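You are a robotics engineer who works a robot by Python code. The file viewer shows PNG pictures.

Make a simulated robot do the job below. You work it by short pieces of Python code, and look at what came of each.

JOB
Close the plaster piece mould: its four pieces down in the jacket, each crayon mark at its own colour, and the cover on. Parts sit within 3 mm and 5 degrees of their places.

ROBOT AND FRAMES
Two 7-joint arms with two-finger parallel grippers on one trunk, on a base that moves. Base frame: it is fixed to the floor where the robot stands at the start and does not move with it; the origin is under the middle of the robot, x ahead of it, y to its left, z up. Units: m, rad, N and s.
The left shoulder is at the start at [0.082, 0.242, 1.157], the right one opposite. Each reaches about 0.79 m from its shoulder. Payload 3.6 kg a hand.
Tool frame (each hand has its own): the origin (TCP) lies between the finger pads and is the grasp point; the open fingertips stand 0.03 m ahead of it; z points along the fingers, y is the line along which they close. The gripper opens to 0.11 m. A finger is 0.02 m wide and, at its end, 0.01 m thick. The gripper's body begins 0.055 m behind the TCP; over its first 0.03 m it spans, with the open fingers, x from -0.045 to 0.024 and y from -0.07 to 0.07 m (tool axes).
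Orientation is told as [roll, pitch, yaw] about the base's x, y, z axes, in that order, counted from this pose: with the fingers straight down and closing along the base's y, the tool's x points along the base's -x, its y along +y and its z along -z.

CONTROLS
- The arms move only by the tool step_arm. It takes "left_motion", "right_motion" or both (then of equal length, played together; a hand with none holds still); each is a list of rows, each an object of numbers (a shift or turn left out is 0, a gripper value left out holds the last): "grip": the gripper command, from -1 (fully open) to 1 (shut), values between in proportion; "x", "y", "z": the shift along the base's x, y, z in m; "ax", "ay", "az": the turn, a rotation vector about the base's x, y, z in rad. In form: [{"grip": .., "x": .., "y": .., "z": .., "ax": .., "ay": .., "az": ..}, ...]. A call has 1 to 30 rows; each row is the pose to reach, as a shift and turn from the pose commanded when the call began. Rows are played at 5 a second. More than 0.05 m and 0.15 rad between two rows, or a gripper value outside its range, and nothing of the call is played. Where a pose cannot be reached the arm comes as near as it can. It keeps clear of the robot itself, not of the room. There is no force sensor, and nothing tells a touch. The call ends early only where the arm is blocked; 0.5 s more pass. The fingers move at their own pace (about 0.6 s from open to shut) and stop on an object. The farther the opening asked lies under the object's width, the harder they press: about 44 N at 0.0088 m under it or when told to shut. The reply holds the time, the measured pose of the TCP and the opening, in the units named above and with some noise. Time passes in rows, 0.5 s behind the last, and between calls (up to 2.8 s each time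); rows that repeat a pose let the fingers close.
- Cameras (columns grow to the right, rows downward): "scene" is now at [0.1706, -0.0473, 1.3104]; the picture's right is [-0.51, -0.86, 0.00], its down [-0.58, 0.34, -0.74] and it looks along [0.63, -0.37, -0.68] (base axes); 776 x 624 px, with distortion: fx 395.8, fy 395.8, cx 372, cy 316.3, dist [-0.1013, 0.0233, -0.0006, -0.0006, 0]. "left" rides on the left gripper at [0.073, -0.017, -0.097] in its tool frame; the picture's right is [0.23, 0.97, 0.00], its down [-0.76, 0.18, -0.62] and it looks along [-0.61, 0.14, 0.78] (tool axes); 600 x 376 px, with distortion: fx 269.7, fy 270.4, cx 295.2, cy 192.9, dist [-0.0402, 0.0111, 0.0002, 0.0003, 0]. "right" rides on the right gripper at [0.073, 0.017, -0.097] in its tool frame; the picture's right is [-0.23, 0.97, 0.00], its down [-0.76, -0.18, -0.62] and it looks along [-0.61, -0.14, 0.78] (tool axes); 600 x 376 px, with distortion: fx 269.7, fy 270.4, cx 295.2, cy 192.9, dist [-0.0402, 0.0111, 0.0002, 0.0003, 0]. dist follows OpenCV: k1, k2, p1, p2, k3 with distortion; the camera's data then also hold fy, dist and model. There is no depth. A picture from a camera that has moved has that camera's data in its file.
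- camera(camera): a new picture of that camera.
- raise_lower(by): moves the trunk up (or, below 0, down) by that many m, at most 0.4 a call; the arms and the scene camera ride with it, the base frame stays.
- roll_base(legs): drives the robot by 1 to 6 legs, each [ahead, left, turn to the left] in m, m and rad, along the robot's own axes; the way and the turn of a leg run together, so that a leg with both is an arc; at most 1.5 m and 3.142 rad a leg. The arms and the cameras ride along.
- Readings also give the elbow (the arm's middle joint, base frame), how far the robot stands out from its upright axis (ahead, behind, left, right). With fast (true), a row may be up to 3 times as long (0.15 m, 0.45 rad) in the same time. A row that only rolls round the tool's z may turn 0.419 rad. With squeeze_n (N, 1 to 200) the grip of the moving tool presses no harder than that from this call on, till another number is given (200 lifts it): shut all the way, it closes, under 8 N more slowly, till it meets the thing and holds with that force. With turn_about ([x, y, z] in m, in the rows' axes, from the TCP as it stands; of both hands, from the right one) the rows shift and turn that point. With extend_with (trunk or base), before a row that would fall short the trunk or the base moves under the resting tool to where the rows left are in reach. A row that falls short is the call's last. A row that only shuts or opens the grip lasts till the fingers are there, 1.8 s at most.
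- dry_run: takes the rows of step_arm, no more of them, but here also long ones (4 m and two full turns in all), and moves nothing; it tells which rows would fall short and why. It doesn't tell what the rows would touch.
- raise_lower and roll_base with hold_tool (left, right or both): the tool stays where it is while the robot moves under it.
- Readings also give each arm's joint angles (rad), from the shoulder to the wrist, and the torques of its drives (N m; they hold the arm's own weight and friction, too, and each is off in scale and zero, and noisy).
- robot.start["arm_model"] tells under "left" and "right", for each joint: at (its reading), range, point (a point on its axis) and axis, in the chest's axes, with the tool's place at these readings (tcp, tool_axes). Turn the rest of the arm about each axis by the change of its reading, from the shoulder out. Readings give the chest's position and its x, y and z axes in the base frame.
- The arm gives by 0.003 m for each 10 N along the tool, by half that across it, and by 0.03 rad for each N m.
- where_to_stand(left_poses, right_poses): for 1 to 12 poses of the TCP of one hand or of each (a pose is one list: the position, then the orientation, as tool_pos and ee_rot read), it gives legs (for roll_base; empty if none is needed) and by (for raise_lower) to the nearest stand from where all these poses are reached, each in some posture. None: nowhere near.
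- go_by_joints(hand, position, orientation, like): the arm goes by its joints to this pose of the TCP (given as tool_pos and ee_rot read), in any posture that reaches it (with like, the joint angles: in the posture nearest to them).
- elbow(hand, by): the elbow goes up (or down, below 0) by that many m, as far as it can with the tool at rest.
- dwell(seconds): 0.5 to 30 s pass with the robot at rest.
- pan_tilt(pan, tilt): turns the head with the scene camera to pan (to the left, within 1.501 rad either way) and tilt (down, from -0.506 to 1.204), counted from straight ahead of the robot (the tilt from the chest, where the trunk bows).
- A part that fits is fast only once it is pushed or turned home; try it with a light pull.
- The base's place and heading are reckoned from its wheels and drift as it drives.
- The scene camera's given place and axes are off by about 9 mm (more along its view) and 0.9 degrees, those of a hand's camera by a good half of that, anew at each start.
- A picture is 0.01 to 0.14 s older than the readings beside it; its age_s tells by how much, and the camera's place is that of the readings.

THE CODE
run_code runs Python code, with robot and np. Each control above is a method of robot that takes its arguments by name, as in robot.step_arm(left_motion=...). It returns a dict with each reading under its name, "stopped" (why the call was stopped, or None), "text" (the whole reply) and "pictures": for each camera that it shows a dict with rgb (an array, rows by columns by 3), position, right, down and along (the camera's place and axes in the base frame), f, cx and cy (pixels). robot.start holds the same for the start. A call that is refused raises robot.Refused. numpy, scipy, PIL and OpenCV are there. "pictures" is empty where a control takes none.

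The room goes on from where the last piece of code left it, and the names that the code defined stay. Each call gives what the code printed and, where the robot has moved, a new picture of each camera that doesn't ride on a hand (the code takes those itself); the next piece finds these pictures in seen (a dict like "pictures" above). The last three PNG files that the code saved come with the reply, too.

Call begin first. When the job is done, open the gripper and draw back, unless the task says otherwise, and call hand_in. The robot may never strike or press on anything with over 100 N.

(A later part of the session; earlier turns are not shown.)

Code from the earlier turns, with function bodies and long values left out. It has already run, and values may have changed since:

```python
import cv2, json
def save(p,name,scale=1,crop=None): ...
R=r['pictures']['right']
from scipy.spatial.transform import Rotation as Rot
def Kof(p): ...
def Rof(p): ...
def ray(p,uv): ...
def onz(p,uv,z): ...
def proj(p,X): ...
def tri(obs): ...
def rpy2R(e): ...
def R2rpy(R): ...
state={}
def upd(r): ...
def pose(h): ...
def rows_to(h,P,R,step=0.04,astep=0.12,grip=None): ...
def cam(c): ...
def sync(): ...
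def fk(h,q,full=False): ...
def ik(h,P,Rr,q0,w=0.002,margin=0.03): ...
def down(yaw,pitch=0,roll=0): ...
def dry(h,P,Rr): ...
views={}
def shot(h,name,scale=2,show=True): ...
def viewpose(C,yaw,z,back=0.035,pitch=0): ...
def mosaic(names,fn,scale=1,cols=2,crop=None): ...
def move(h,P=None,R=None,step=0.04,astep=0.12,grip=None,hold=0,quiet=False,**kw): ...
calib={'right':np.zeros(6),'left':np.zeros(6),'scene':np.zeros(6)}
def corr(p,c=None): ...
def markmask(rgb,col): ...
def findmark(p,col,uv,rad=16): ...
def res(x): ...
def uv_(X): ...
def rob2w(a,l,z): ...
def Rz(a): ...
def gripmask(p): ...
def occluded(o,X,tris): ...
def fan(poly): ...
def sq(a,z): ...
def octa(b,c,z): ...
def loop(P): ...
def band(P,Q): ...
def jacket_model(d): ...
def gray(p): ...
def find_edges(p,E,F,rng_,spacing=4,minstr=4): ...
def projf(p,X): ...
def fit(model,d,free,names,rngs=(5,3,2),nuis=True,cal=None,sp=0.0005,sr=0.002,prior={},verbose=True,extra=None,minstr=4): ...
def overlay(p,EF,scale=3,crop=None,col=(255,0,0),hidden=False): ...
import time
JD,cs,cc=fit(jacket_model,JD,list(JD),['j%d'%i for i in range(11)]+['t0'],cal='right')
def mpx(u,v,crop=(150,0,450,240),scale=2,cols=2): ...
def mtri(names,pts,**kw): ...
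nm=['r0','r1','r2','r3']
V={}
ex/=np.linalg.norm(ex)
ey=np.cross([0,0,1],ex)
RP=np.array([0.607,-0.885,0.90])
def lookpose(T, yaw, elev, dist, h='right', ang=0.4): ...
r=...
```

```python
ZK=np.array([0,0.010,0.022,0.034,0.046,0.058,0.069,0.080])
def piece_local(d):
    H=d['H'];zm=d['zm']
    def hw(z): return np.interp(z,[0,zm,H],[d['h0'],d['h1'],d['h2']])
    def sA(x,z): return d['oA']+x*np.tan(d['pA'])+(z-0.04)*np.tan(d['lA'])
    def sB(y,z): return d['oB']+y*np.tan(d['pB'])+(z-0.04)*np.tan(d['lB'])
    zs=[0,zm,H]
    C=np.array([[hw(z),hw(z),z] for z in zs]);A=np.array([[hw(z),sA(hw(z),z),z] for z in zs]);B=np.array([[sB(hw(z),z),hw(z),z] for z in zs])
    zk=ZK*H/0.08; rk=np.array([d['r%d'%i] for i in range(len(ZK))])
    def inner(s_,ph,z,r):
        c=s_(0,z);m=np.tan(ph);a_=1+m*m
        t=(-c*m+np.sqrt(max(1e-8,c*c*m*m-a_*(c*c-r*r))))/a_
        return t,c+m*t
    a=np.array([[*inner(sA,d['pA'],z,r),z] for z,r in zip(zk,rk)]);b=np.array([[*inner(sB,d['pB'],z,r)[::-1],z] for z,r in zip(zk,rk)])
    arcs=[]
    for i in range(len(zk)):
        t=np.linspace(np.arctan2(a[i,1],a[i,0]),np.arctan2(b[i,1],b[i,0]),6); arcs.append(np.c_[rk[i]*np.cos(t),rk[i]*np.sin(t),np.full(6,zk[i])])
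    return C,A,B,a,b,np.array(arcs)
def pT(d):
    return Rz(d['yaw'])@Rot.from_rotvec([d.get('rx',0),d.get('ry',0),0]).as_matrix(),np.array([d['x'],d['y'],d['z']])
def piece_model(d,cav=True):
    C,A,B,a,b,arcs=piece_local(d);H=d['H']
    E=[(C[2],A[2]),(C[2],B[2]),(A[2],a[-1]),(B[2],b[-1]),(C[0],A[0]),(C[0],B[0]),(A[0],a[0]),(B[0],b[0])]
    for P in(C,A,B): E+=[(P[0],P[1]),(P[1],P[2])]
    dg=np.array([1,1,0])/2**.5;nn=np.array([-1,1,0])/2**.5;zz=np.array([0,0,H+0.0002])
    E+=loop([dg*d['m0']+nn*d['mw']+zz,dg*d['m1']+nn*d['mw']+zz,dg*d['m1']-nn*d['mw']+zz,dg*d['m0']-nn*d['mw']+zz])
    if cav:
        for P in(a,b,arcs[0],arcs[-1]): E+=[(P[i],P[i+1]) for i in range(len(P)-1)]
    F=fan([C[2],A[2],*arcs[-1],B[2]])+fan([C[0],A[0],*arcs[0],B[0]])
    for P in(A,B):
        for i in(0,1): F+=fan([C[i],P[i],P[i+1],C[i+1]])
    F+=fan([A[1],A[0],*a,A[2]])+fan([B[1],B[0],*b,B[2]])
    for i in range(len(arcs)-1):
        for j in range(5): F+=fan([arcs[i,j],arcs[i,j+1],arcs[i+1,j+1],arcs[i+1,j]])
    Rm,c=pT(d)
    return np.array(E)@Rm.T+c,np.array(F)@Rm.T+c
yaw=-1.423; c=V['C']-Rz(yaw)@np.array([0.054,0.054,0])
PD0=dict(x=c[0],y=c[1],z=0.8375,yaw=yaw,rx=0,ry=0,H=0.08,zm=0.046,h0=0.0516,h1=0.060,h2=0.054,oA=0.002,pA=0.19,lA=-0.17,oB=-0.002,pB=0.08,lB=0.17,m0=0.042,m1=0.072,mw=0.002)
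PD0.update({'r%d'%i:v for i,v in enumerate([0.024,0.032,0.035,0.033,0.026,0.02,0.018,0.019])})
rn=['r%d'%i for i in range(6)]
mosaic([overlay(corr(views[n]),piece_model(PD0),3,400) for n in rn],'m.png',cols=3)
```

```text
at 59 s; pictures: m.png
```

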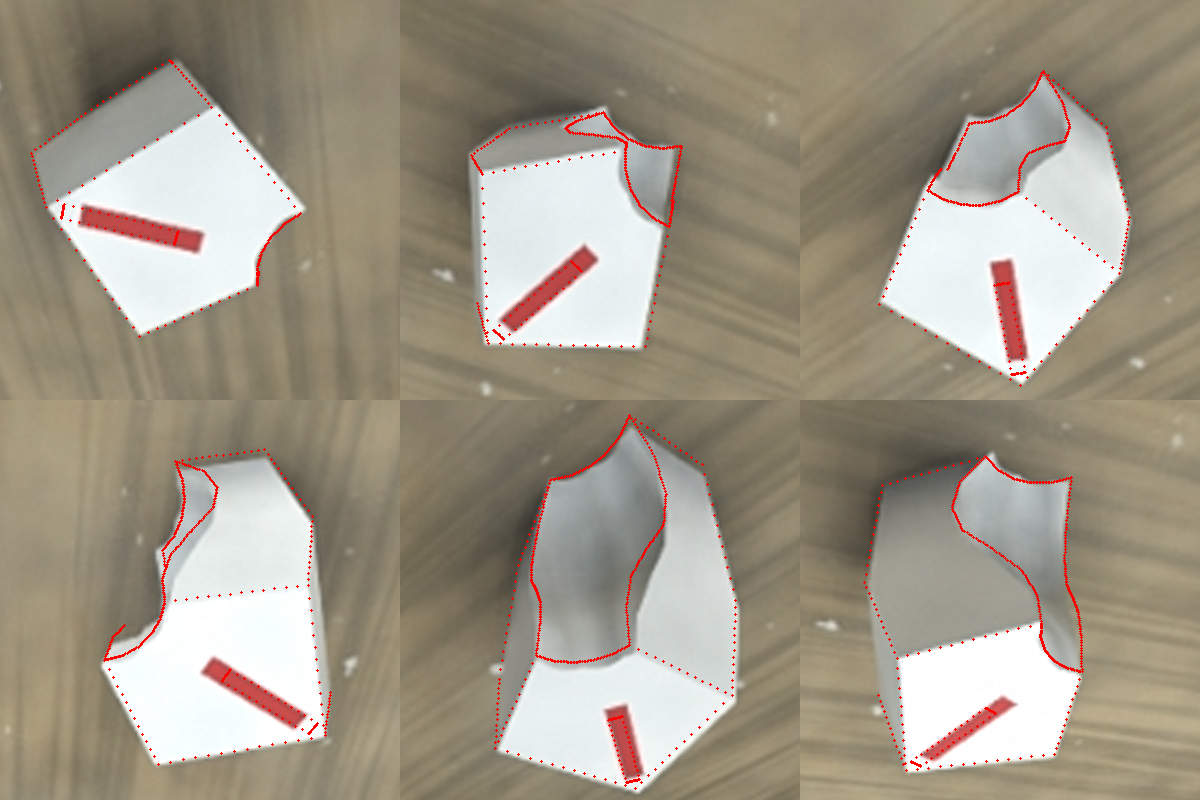

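```python
PD0.update(m0=0.036,m1=0.067,mw=0.0025)
t0=time.time()
allfree=['x','y','z','yaw','H','zm','h0','h2','oA','pA','lA','oB','pB','lB','m0','m1','mw']+['r%d'%i for i in range(8)]
pri={'r%d'%i:(PD0['r%d'%i],0.004) for i in range(8)}; pri.update(zm=(0.046,0.002),h0=(0.0516,0.002))
PR,cs,_=fit(piece_model,PD0,allfree,rn,rngs=(4,2,2),prior=pri)
print(time.time()-t0)
mosaic([overlay(p,piece_model(PR),3,400) for p in cs],'m.png',cols=3)
```

```text
n [88, 88, 92, 99, 110, 98] rms 0.29
x 0.5743(0.0005), y -0.8590(0.0004), z 0.8396(0.0009), yaw -1.4269(0.0029), H 0.0784(0.0005), zm 0.0461(0.0010), h0 0.0515(0.0003), h2 0.0542(0.0002), oA -0.0003(0.0003), pA 0.2098(0.0064), lA -0.1633(0.0025), oB -0.0002(0.0004), pB 0.0696(0.0071), lB 0.1591(0.0027), m0 0.0358(0.0004), m1 0.0679(0.0004), mw 0.0029(0.0001), r0 0.0227(0.0003), r1 0.0321(0.0013), r2 0.0336(0.0012), r3 0.0339(0.0011), r4 0.0292(0.0011), r5 0.0238(0.0009), r6 0.0210(0.0007), r7 0.0201(0.0003)
9.514400005340576
at 59 s; pictures: m.png
```

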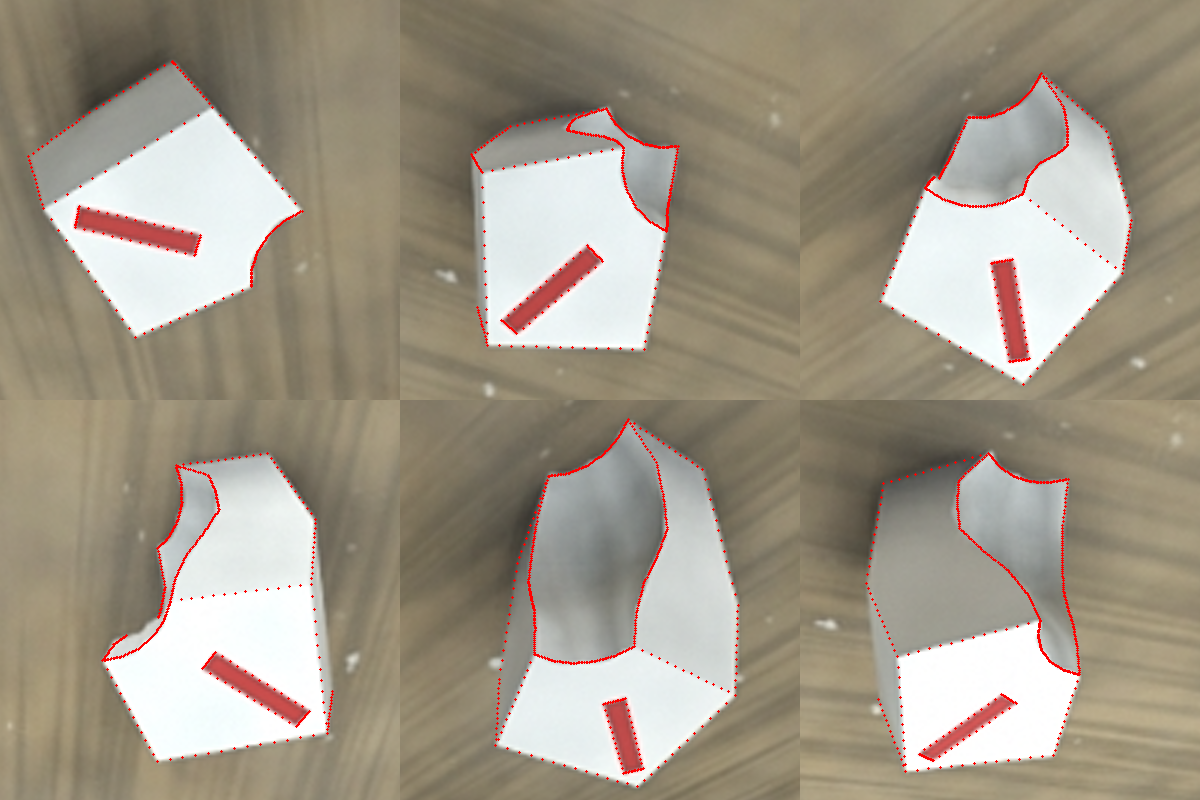

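```python
r=move('right',[0.52,-0.72,1.06],down(-0.2))
r=upd(robot.pan_tilt(pan=0.8,tilt=0.6)); S4=r['pictures']['scene']
for P,Rr in [(rob2w(0.36,0.48,1.10),down(-0.2)),(rob2w(0.30,0.55,1.08),down(-0.2)),(rob2w(0.30,0.50,1.12),down(-0.2,-0.6)),(rob2w(0.15,0.55,1.05),down(-0.2))]:
    print(dry('left',P,Rr))
```

```text
right pos [ 0.5218 -0.7201  1.0583] rpy [-0.002 -0.002 -0.198] err [ 1.8 -0.1 -1.7] [-0.0024 -0.0016  0.002 ] w 0.11
Traceback (most recent call last):
  File "code23", line 3, in <module>
    r=upd(robot.pan_tilt(pan=0.8,tilt=0.6)); S4=r['pictures']['scene']
                                                ~~~~~~~~~~~~~^^^^^^^^^
KeyError: 'scene'
at 63 s; pictures: scene
```

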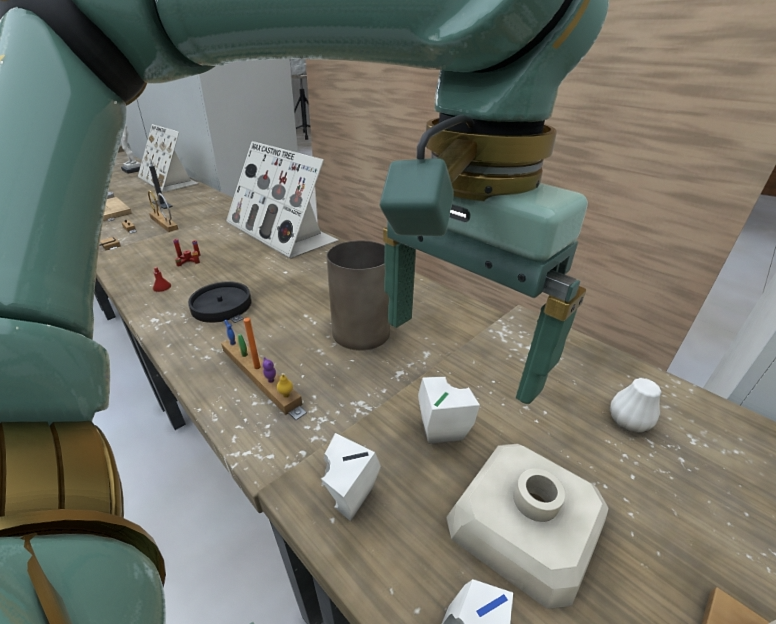

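```python
for P,Rr in [(rob2w(0.36,0.48,1.12),down(-0.2)),(rob2w(0.30,0.55,1.10),down(-0.2)),(rob2w(0.30,0.50,1.15),down(-0.2,0.4)),(rob2w(0.30,0.50,1.15),down(-0.2,0,-0.4)),(rob2w(0.15,0.55,1.05),down(-0.2))]:
    print(dry('left',P,Rr))
```

```text
left hand would fall short: row 7, 8 (row 7: joint 1, 5 at its end (1 is at the shoulder); short by 0.011 m and 0.0 rad; another posture of the arm reaches the last pose; with extend_with the robot looks for a place from which the rows are in reach)
left hand would fall short: row 5, 6, 7, 8, 9, 10 (row 5: joint 1, 5 at its end (1 is at the shoulder); short by 0.025 m and 0.0 rad; another posture of the arm reaches the last pose; with extend_with the robot looks for a place from which the rows are in reach)
left hand would fall short: row 1, 2, 3, 4, 5, 6, 7, 8, 9 (row 1: joint 5 at its end (1 is at the shoulder); short by 0.021 m and 0.035 rad; another posture of the arm reaches the last pose; with extend_with the robot looks for a place from which the rows are in reach)
left hand would fall short: row 3, 4, 5, 6, 7, 8, 9 (row 3: joint 1, 5 at its end (1 is at the shoulder); short by 0.025 m and 0.035 rad; another posture of the arm reaches the last pose; with extend_with the robot looks for a place from which the rows are in reach)
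left hand would fall short: row 4, 5, 6, 7, 8, 9, 10, 11 (row 4: joint 1, 5 at its end (1 is at the shoulder); short by 0.039 m and 0.0 rad; another posture of the arm reaches the last pose; with extend_with the robot looks for a place from which the rows are in reach)
at 63 s; pictures: scene
```

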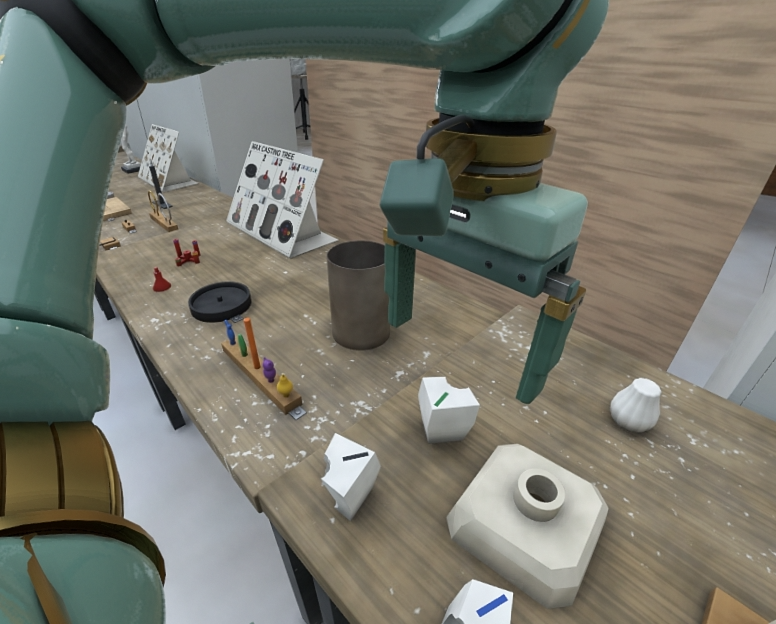

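```python
t=dry('left',rob2w(0.45,0.48,1.18),down(0.1,-0.8)); print(t)
if 'every row' in t:
    r=move('left',rob2w(0.45,0.48,1.18),down(0.1,-0.8)); print(r['text'])
r=upd(robot.pan_tilt(pan=0.0,tilt=0.85))
```

```text
every row is in reach
left pos [0.7098 0.0551 1.1803] rpy [ 0.001 -0.797  0.098] err [-0.3281  3.4972  0.3   ] [ 0.0004  0.0031 -0.0013] w 0.1099
time_s: 65.0
left_tool_pos: [0.7098, 0.0551, 1.1803]
left_ee_rot: [0.001, -0.797, 0.098]
left_width: 0.1099
left_joint angles: [2.562, 1.618, -1.803, 2.1, 1.861, -1.827, 1.295]
left_joint torques: [4.74, -10.96, 7.63, 0.1, -0.35, 0.36, 0.02]
left_elbow: [0.3752, 0.192, 1.1648]
right_tool_pos: [0.5218, -0.7201, 1.0584]
right_ee_rot: [-0.002, -0.002, -0.198]
right_width: 0.11
right_joint angles: [2.3, 1.161, -1.92, 2.087, 2.48, -1.967, 1.539]
right_joint torques: [6.97, -2.67, 7.77, -1.3, 0.01, 0.07, 0.01]
right_elbow: [0.2814, -0.8832, 1.2278]
left joints allow a turn about the tool's z of: [4.189, -1.571]
trunk travel left (down, up): [-0.276, 0.487]
robot x, y, heading: [0.1745, -0.3305, -0.198]
stands out: [0.495, 0.312, 0.618, 0.588]
chest position: [0.2349, -0.3471, 1.1608]
chest axes: [[0.9661, -0.1928, -0.1716], [0.1957, 0.9807, 0.0001], [0.1683, -0.0337, 0.9852]]
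head pan, tilt: [0.799, 0.602]
at 66 s; pictures: scene
```

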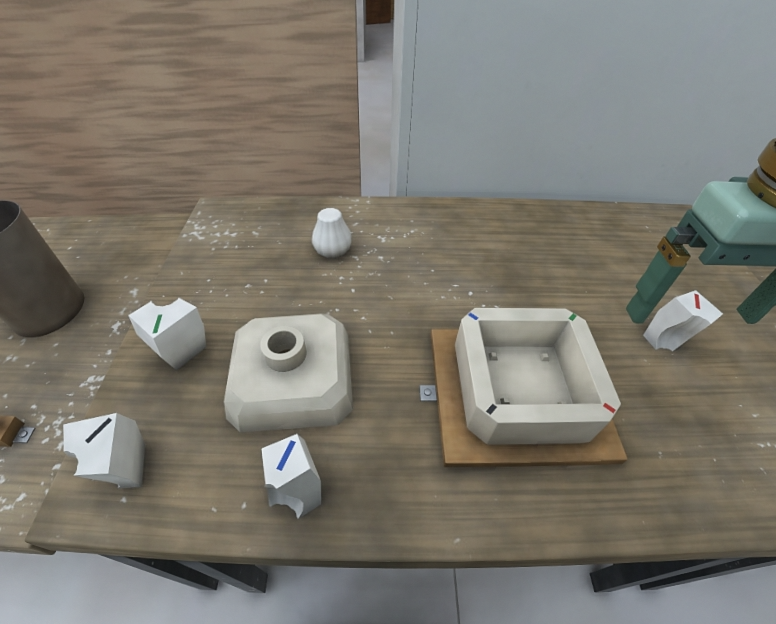

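```python
R['hand']='right'
for u in [(740,97),(762,97),(805,97),(828,97),(290,103),(225,105)]: print(uv_(onz(corr(R),np.array(u)/2,0)))
S5=shot('scene','s5',show=False)
for u in [(265,590),(215,588),(595,590),(620,590)]: print(uv_(onz(S5,u,0)))
BP=np.array([0.505,-0.318,0.90])
for i,(yaw,el) in enumerate([(-0.3,1.1),(0.7,1.0),(1.7,0.9),(2.7,1.0)]):
    P,Rr=lookpose(BP,yaw,el,0.24)
    r=move('right',P,Rr,hold=2); p=shot('right','b%d'%(i),show=False); print(state['right_joint angles'])
mosaic(['b0','b1','b2','b3'],'m.png',2,crop=(150,0,450,240))
```

```text
[0.2906 0.3009 0.    ]
[0.2913 0.347  0.    ]
[0.2925 0.4374 0.    ]
[0.2931 0.4859 0.    ]
[ 0.2746 -0.6429  0.    ]
[ 0.2727 -0.7832  0.    ]
[0.2936 0.2976 0.    ]
[0.2937 0.4417 0.    ]
[ 0.279  -0.6418  0.    ]
[ 0.275  -0.7159  0.    ]
right pos [ 0.4736 -0.3238  1.0208] rpy [-0.002 -0.068 -0.299] err [ 1.5048  1.8161 -1.4966] [-0.0011  0.0033  0.0009] w 0.11
[2.283, -0.075, -1.766, 2.002, 2.337, -1.41, 2.461]
STOPPED/SHORT None
time_s: 70.4
left_tool_pos: [0.709, 0.0554, 1.18]
left_ee_rot: [0.0, -0.799, 0.099]
left_width: 0.1099
left_joint angles: [2.557, 1.621, -1.81, 2.105, 1.85, -1.817, 1.293]
left_joint torques: [5.07, -11.24, 7.86, -0.16, -0.33, 0.3, -0.08]
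left_elbow: [0.3767, 0.1913, 1.1654]
right_tool_pos: [0.4753, -0.3281, 1.0193]
right_ee_rot: [0.008, -0.083, -0.158]
right_width: 0.11
right_joint angles: [2.251, -0.044, -1.752, 2.032, 2.292, -1.428, 2.351]
right_joint torques: [7.32, 3.45, 7.08, -1.95, -0.06, 0.08, 0.06]
right_elbow: [0.4842, -0.5997, 1.3069]
right hand out of reach, approached as far as the arm can: row 2 (row 2: the arm would meet the robot's body; short by 0.003 m and 0.087 rad)
right joints allow a turn about the tool's z of: [1.396, 0.0]
trunk travel left (down, up): [-0.276, 0.487]
robot x, y, heading: [0.1745, -0.3305, -0.198]
stands out: [0.495, 0.312, 0.619, 0.298]
chest position: [0.2332, -0.3458, 1.1632]
chest axes: [[0.9665, -0.193, -0.1692], [0.1957, 0.9807, -0.0006], [0.1661, -0.0326, 0.9856]]
head pan, tilt: [-0.002, 0.85]
Traceback (most recent call last):
  File "code26", line 9, in <module>
    r=move('right',P,Rr,hold=2); p=shot('right','b%d'%(i),show=False); print(state['right_joint angles'])
  File "code11", line 19, in move
    print('STOPPED/SHORT',r['stopped']); print(r['text']); cmd[h]=(pp,QQ); raise RuntimeError('short')
                                                                           ^^^^^^^^^^^^^^^^^^^^^^^^^^^
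RuntimeError: short
at 70 s; pictures: scene
```

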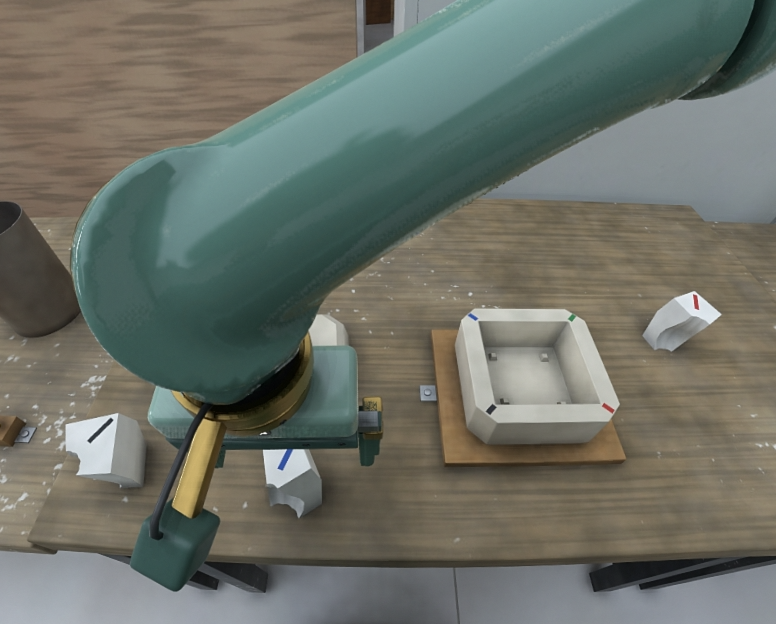

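```python
r=move('right',rob2w(0.42,-0.18,1.06),down(-0.2))
r=upd(robot.roll_base(legs=[[-0.08,0,0],[0,0.26,0]])); print(r['text']); sync()
```

```text
right pos [ 0.5512 -0.5916  1.0609] rpy [-0.003  0.004 -0.204] err [ 0.3136 -1.9992  0.9   ] [-0.0021  0.0045 -0.004 ] w 0.11
time_s: 75.5
left_tool_pos: [0.684, 0.3196, 1.18]
left_ee_rot: [-0.001, -0.8, 0.097]
left_width: 0.1099
left_joint angles: [2.564, 1.618, -1.801, 2.101, 1.862, -1.829, 1.297]
left_joint torques: [5.24, -11.0, 7.48, 0.19, -0.38, 0.39, -0.06]
left_elbow: [0.353, 0.4564, 1.162]
right_tool_pos: [0.5229, -0.3232, 1.0614]
right_ee_rot: [-0.004, 0.001, -0.21]
right_width: 0.11
right_joint angles: [2.272, 0.766, -1.876, 2.072, 2.48, -1.761, 1.778]
right_joint torques: [8.23, -0.7, 7.65, -2.1, 0.03, 0.03, 0.02]
right_elbow: [0.3513, -0.5548, 1.2737]
trunk travel left (down, up): [-0.274, 0.489]
robot x, y, heading: [0.1451, -0.0632, -0.196]
stands out: [0.495, 0.313, 0.619, 0.507]
chest position: [0.2075, -0.0782, 1.1608]
chest axes: [[0.9652, -0.1967, -0.1723], [0.1996, 0.9799, -0.0006], [0.169, -0.0338, 0.985]]
head pan, tilt: [-0.002, 0.85]
at 76 s; pictures: scene
```

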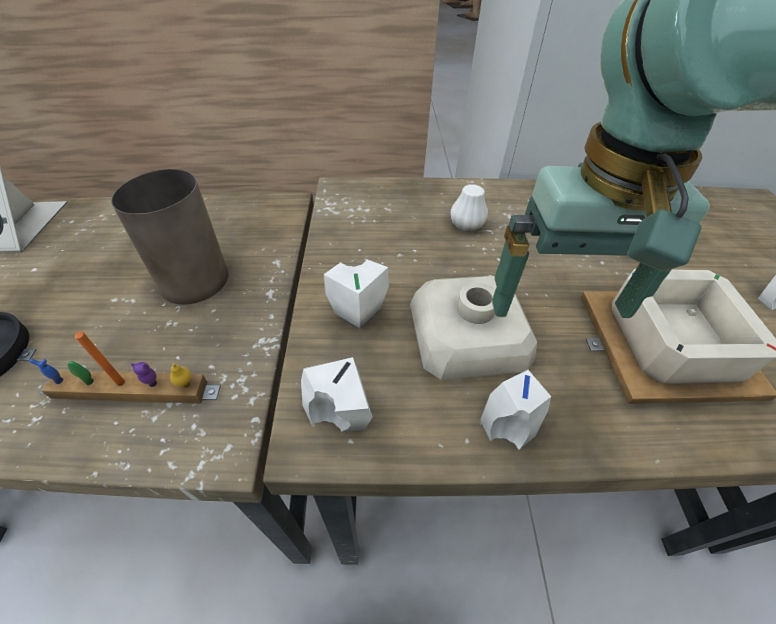

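```python
S6=shot('scene','s6',show=False)
for n,u in dict(blue=(526,386),black=(342,372),green=(356,281)).items(): print(n,onz(S6,u,0.918))
def tryview(name,T,yaw,el,dist=0.24,h='right'):
    P,Rr=lookpose(T,yaw,el,dist,h)
    t=dry(h,P,Rr)
    if 'every row' not in t: print(name,t); return False
    move(h,P,Rr,hold=2,quiet=True); shot(h,name,show=False); print(name,state[h+'_joint angles']); return True
BP=np.array([0.503,-0.316,0.90]); KP=np.array([0.56,-0.118,0.90])
ok=[]
for i,(yaw,el) in enumerate([(-0.3,1.15),(0.7,1.0),(1.7,0.9),(2.7,1.0)]):
    if tryview('b%d'%i,BP,yaw,el): ok.append('b%d'%i)
for i,(yaw,el) in enumerate([(2.7,1.1),(1.7,0.9),(0.7,0.9),(-0.3,1.1)]):
    if tryview('k%d'%i,KP,yaw,el): ok.append('k%d'%i)
mosaic(ok,'m.png',2,crop=(200,10,400,210),cols=4)
```

```text
blue [ 0.5126 -0.3205  0.918 ]
black [ 0.5743 -0.1192  0.918 ]
green [ 0.72   -0.1614  0.918 ]
b0 [2.253, 0.852, -1.927, 2.295, 2.325, -1.658, 1.958]
b1 [2.032, 1.096, -1.703, 2.344, 2.201, -1.681, 0.853]
b2 [1.812, 1.018, -1.524, 2.016, 2.423, -1.789, -0.344]
b3 [1.805, 0.723, -1.485, 1.883, 2.541, -2.103, -1.0]
k0 [1.854, 0.091, -1.527, 1.527, 2.403, -1.99, -0.798]
k1 [1.874, 0.401, -1.6, 1.77, 2.311, -1.593, -0.077]
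k2 [2.135, 0.419, -1.817, 2.154, 1.993, -1.319, 1.203]
k3 [2.365, 0.094, -1.977, 1.922, 2.384, -1.304, 2.066]
at 93 s; pictures: scene, m.png
```

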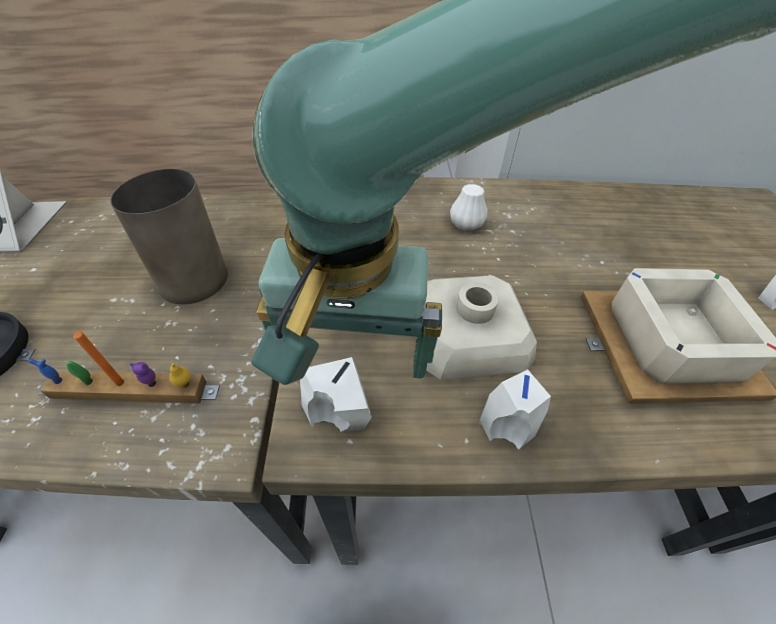

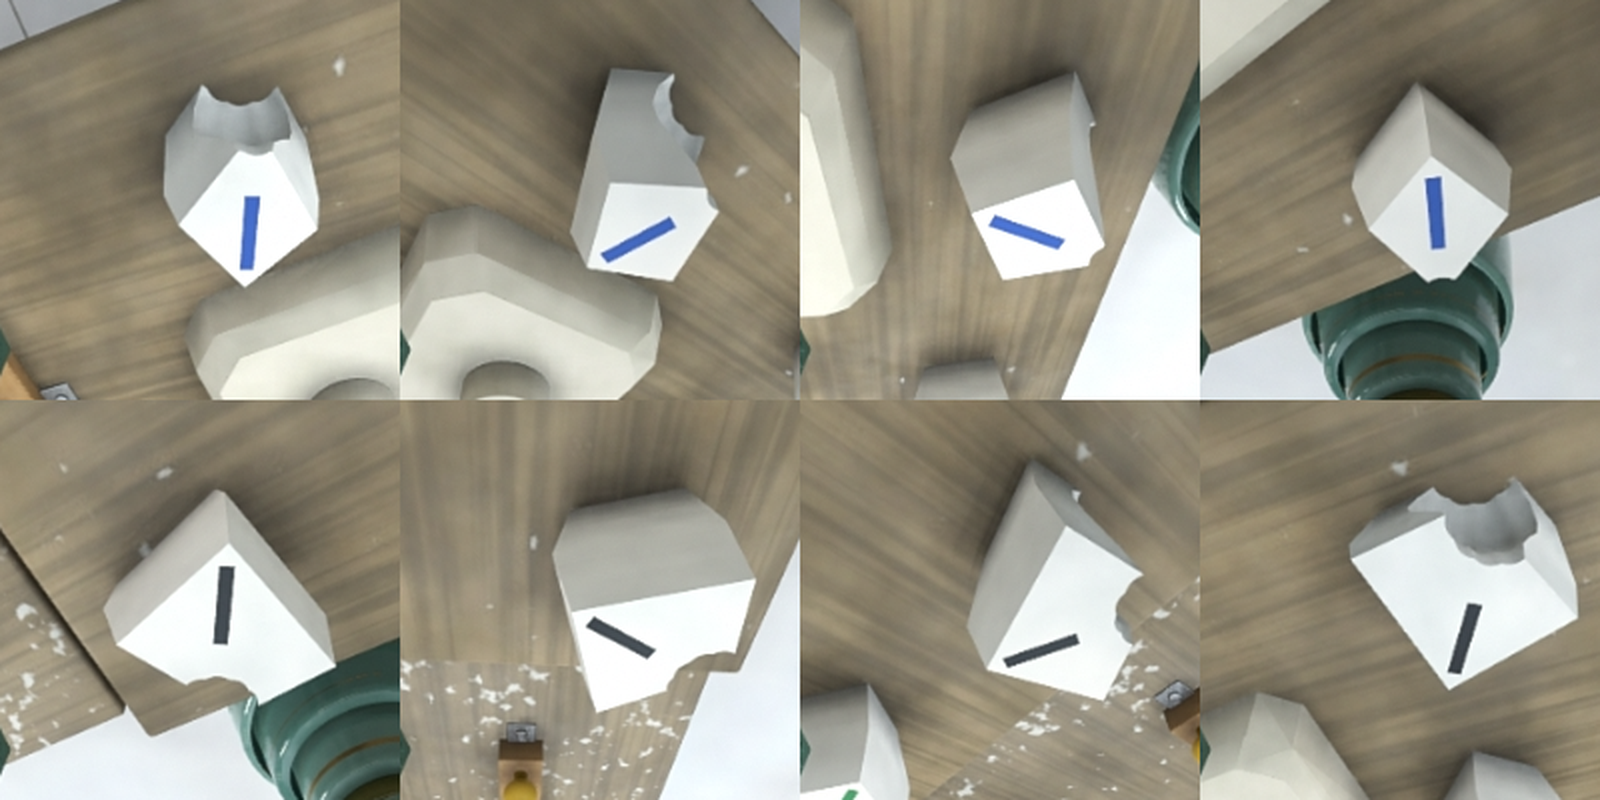

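```python
kw=dict(crop=(200,10,400,210),scale=2,cols=4)
def initpiece(C,A,B,a,b,base,lA,lB):
    ex=C-B;ey=C-A; yaw=np.angle(complex(*ex[:2])/abs(complex(*ex[:2]))-1j*complex(*ey[:2])/abs(complex(*ey[:2])))
    d=dict(base); c=C-Rz(yaw)@np.array([d['h2'],d['h2'],d['H']]); d.update(x=c[0],y=c[1],z=c[2],yaw=yaw,lA=lA,lB=lB,oA=0,oB=0)
    Al=Rz(-yaw)@(A-c);Bl=Rz(-yaw)@(B-c)
    d['pA']=np.arctan((Al[1]-0.0385*np.tan(lA))/Al[0]); d['pB']=np.arctan((Bl[0]-0.0385*np.tan(lB))/Bl[1]); return d
Cb=mtri(ok,[(245,287),(588,267),(972,213),(1430,156)],**kw);Ab=mtri(ok,[(179,225),(610,183),(1075,180),(1509,213)],**kw);Bb=mtri(ok,[(318,230),(672,280),(1003,280),(1368,232)],**kw)
print(Cb,Ab,Bb)
PB=initpiece(Cb[0],Ab[0],Bb[0],None,None,PR,0.16,0.16)
Ck=mtri(ok,[(228,545),(572,612),(987,668),(1450,689)],**kw);Ak=mtri(ok,[(335,666),(755,579),(1066,524),(1350,557)],**kw);Bk=mtri(ok,[(117,645),(596,712),(1104,699),(1577,618)],**kw)
print(Ck,Ak,Bk)
PK=initpiece(Ck[0],Ak[0],Bk[0],None,None,PR,-0.16,0.16)
fr=['x','y','z','yaw','H','h0','h2','oA','pA','lA','oB','pB','lB','r0','r7']
PB,csb,_=fit(piece_model,PB,fr,ok[:4],rngs=(4,2,2))
PK,csk,_=fit(piece_model,PK,fr,ok[4:],rngs=(4,2,2))
mosaic([overlay(p,piece_model(PB),3,400) for p in csb]+[overlay(p,piece_model(PK),3,400) for p in csk],'m.png',cols=4)
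```

```text
(array([ 0.531 , -0.3287,  0.917 ]), [array([ 0.1, -0.4]), array([-1. ,  0.4]), array([-0.1, -0.9]), array([-0.7,  1.4])]) (array([ 0.4919, -0.3392,  0.9174]), [array([-0.5, -0. ]), array([-0.6,  0.3]), array([-0.5, -1.4]), array([-1.1,  1.8])]) (array([ 0.521 , -0.2916,  0.9178]), [array([-0.3, -0.5]), array([-0.4,  1. ]), array([ 0.3, -0.9]), array([-0.5,  0.6])])
(array([ 0.5886, -0.1318,  0.9171]), [array([-0.3, -1.7]), array([0.1, 1.9]), array([ 0.6, -0.6]), array([-1.3, -0.1])]) (array([ 0.5185, -0.1379,  0.9168]), [array([-0.2, -1.3]), array([0.1, 1.5]), array([ 1. , -1.1]), array([-0.7,  0.7])]) (array([ 0.5837, -0.0728,  0.9173]), [array([-0.4, -1. ]), array([0.2, 1.3]), array([ 0.1, -0.5]), array([-0.9, -0.1])])
n [100, 86, 95, 87] rms 0.243
x 0.4649(0.0004), y -0.2904(0.0004), z 0.8383(0.0010), yaw -1.3155(0.0033), H 0.0788(0.0006), h0 0.0516(0.0003), h2 0.0543(0.0002), oA -0.0004(0.0004), pA 0.1452(0.0081), lA 0.1578(0.0034), oB -0.0005(0.0004), pB 0.1792(0.0089), lB 0.1597(0.0036), r0 0.0228(0.0003), r7 0.0197(0.0010)
n [97, 107, 117, 115] rms 0.296
x 0.5305(0.0004), y -0.0828(0.0004), z 0.8390(0.0010), yaw -1.4892(0.0022), H 0.0784(0.0007), h0 0.0516(0.0003), h2 0.0543(0.0002), oA -0.0005(0.0004), pA -0.1741(0.0065), lA -0.1609(0.0035), oB -0.0006(0.0005), pB -0.2045(0.0085), lB 0.1632(0.0039), r0 0.0231(0.0004), r7 0.0205(0.0003)
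at 93 s; pictures: m.png
```

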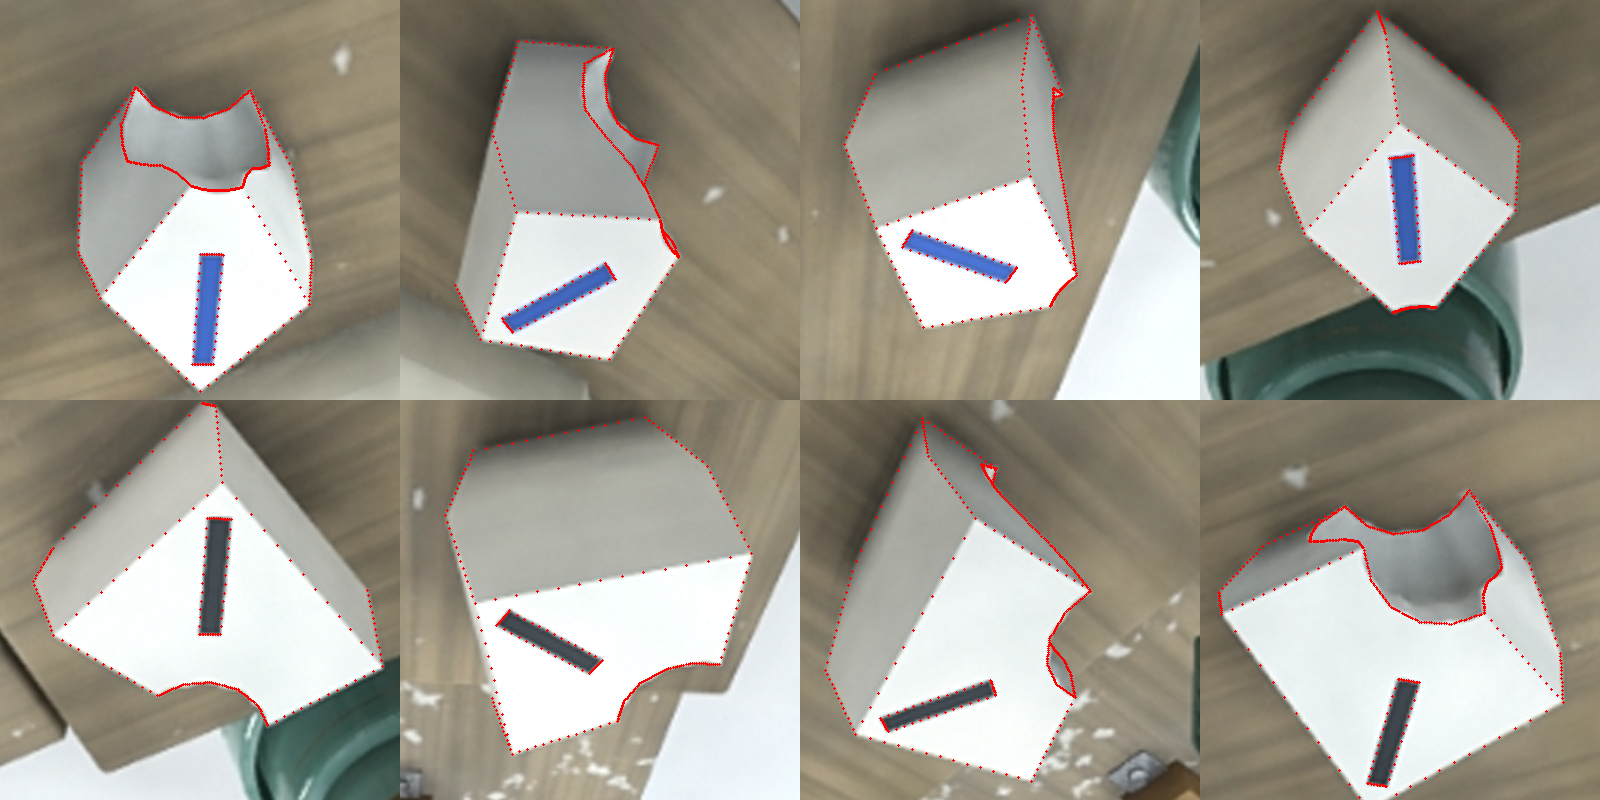

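```python
GP=np.array([0.722,-0.165,0.90]); ok=[]
for i,(yaw,el) in enumerate([(-0.8,1.0),(0.3,0.9),(1.3,1.0),(2.0,1.15)]):
    if tryview('g%d'%i,GP,yaw,el): ok.append('g%d'%i)
mosaic(ok,'m.png',2,crop=(200,10,400,210),cols=4)
def toolcam(h='right'):
    p=dict(views['j1']); off=np.array([0.073,0.017,-0.097]); 
    Rc=p['tR'].T@Rof(p); pos=p['tR'].T@(p['position']-p['tp']); return pos,Rc
print(toolcam())
p=corr(views['k0']); im=cv2.resize(p['rgb'],None,fx=3,fy=3,interpolation=cv2.INTER_CUBIC)
for sy in(1,-1):
    pts=np.array([[0.01,0.055*sy,-0.04],[0.01,0.055*sy,0.03],[-0.01,0.055*sy,0.03],[-0.01,0.055*sy,-0.04]])@p['tR'].T+p['tp']
    cv2.polylines(im,[((proj(p,pts)+0.5)*3).astype(np.int32)],False,(255,0,0),1)
    pts=np.array([[0.01,0.055*sy,0.03],[0.01,0.065*sy,0.03],[0.01,0.065*sy,0.0]])@p['tR'].T+p['tp']
    cv2.polylines(im,[((proj(p,pts)+0.5)*3).astype(np.int32)],False,(255,0,0),1)
save(im[280:900,200:1700],'a.png')
```

```text
g0 [2.201, -0.08, -2.1, 1.251, 2.478, -1.508, 2.189]
g1 [2.042, 0.293, -1.847, 1.583, 2.07, -1.403, 1.173]
g2 [1.84, 0.161, -1.585, 1.052, 2.313, -1.787, -0.054]
g3 [1.819, -0.141, -1.489, 0.616, 2.274, -2.063, -0.745]
(array([ 0.072 ,  0.0177, -0.0979]), array([[-0.2268, -0.7615, -0.6072],
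       [ 0.9739, -0.1776, -0.1411],
       [-0.0004, -0.6234,  0.7819]]))
at 102 s; pictures: scene, m.png, a.png
```

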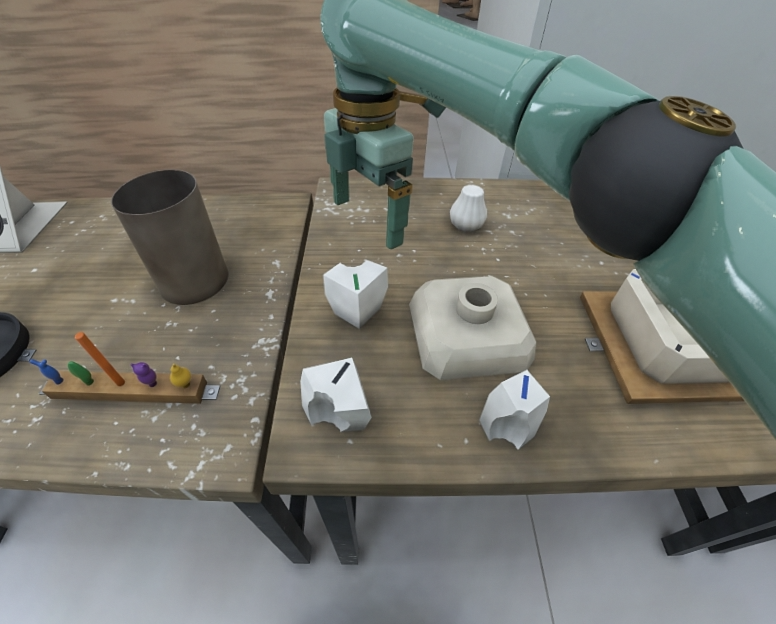

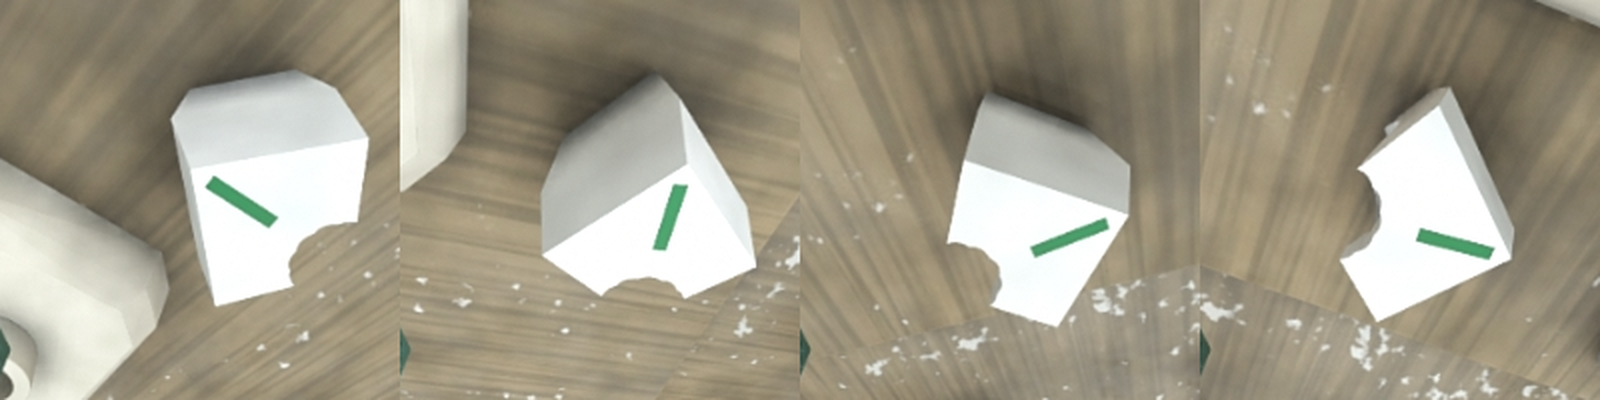

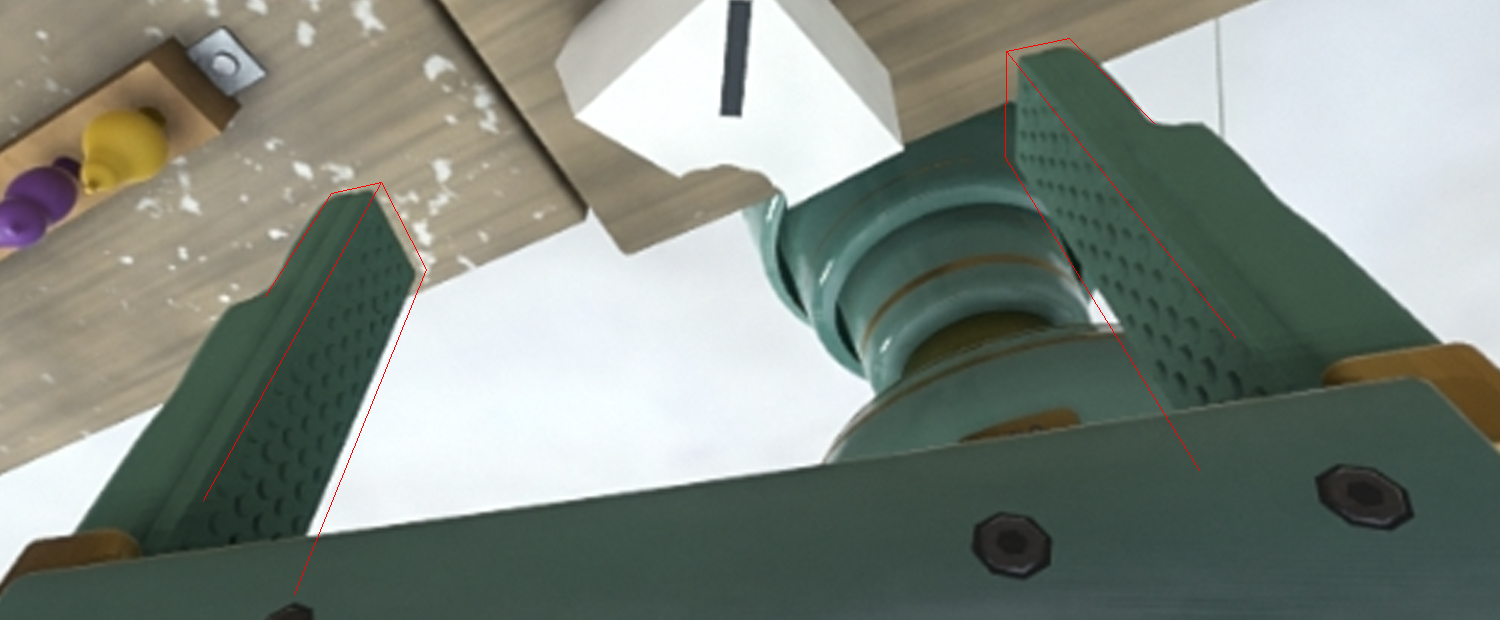

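```python
Cg=mtri(ok,[(190,166),(688,162),(1128,214),(1510,259)],**kw);Ag=mtri(ok,[(368,138),(755,267),(1057,326),(1377,322)],**kw);Bg=mtri(ok,[(216,305),(543,254),(964,161),(1434,101)],**kw)
print(Cg,Ag,Bg)
PG=initpiece(Cg[0],Ag[0],Bg[0],None,None,PR,-0.16,-0.16)
PG,cs,_=fit(piece_model,PG,fr,ok,rngs=(4,2,2),prior=dict(h0=(0.0516,0.0003),r0=(0.0228,0.0005)))
mosaic([overlay(p,piece_model(PG),3,400) for p in cs],'a.png',cols=4)
CP=np.array([0.645,-0.32,0.89]); okc=[]
for i,(yaw,el) in enumerate([(1.9,1.15),(0.8,1.1),(-0.2,1.0)]):
    if tryview('c%d'%i,CP,yaw,el,0.25): okc.append('c%d'%i)
JP=np.array([0.5706,-0.61,0.90])
for i,(yaw,el) in enumerate([(-0.8,1.15),(0.5,1.15),(1.8,1.15)]):
    if tryview('jb%d'%i,JP,yaw,el,0.25): okc.append('jb%d'%i)
mosaic(okc,'m.png',1.5,crop=(140,0,460,250),cols=3)
```

```text
(array([ 0.6905, -0.1547,  0.9167]), [array([-0.5, -0.2]), array([-1. ,  0.3]), array([ 1.3, -0. ]), array([-1.3,  0.2])]) (array([ 0.7391, -0.1128,  0.9179]), [array([-0.8, -0.1]), array([-0.6, -0.1]), array([0.8, 0.3]), array([-1.1,  0.2])]) (array([ 0.7367, -0.2064,  0.9163]), [array([-0.3, -0.6]), array([-1.6,  0.6]), array([-0.1, -0.9]), array([-0.9,  2.5])])
n [96, 93, 86, 83] rms 0.263
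x 0.7674(0.0004), y -0.1602(0.0004), z 0.8387(0.0010), yaw 2.2916(0.0023), H 0.0789(0.0007), h0 0.0516(0.0002), h2 0.0544(0.0002), oA -0.0004(0.0006), pA -0.0694(0.0102), lA -0.1610(0.0082), oB -0.0006(0.0005), pB -0.1343(0.0077), lB -0.1608(0.0037), r0 0.0229(0.0004), r7 0.0209(0.0002)
c0 [1.854, 0.522, -1.553, 1.414, 2.342, -2.018, -0.534]
c1 [2.0, 0.681, -1.754, 1.653, 2.313, -1.765, 0.497]
c2 [2.187, 0.672, -1.972, 1.939, 2.14, -1.525, 1.653]
jb0 [2.36, 1.178, -2.164, 1.607, 2.367, -1.854, 1.543]
jb1 [2.129, 1.161, -1.909, 1.403, 2.367, -1.95, 0.155]
jb2 [1.932, 1.028, -1.67, 1.215, 2.354, -2.054, -1.126]
at 116 s; pictures: scene, a.png, m.png
```

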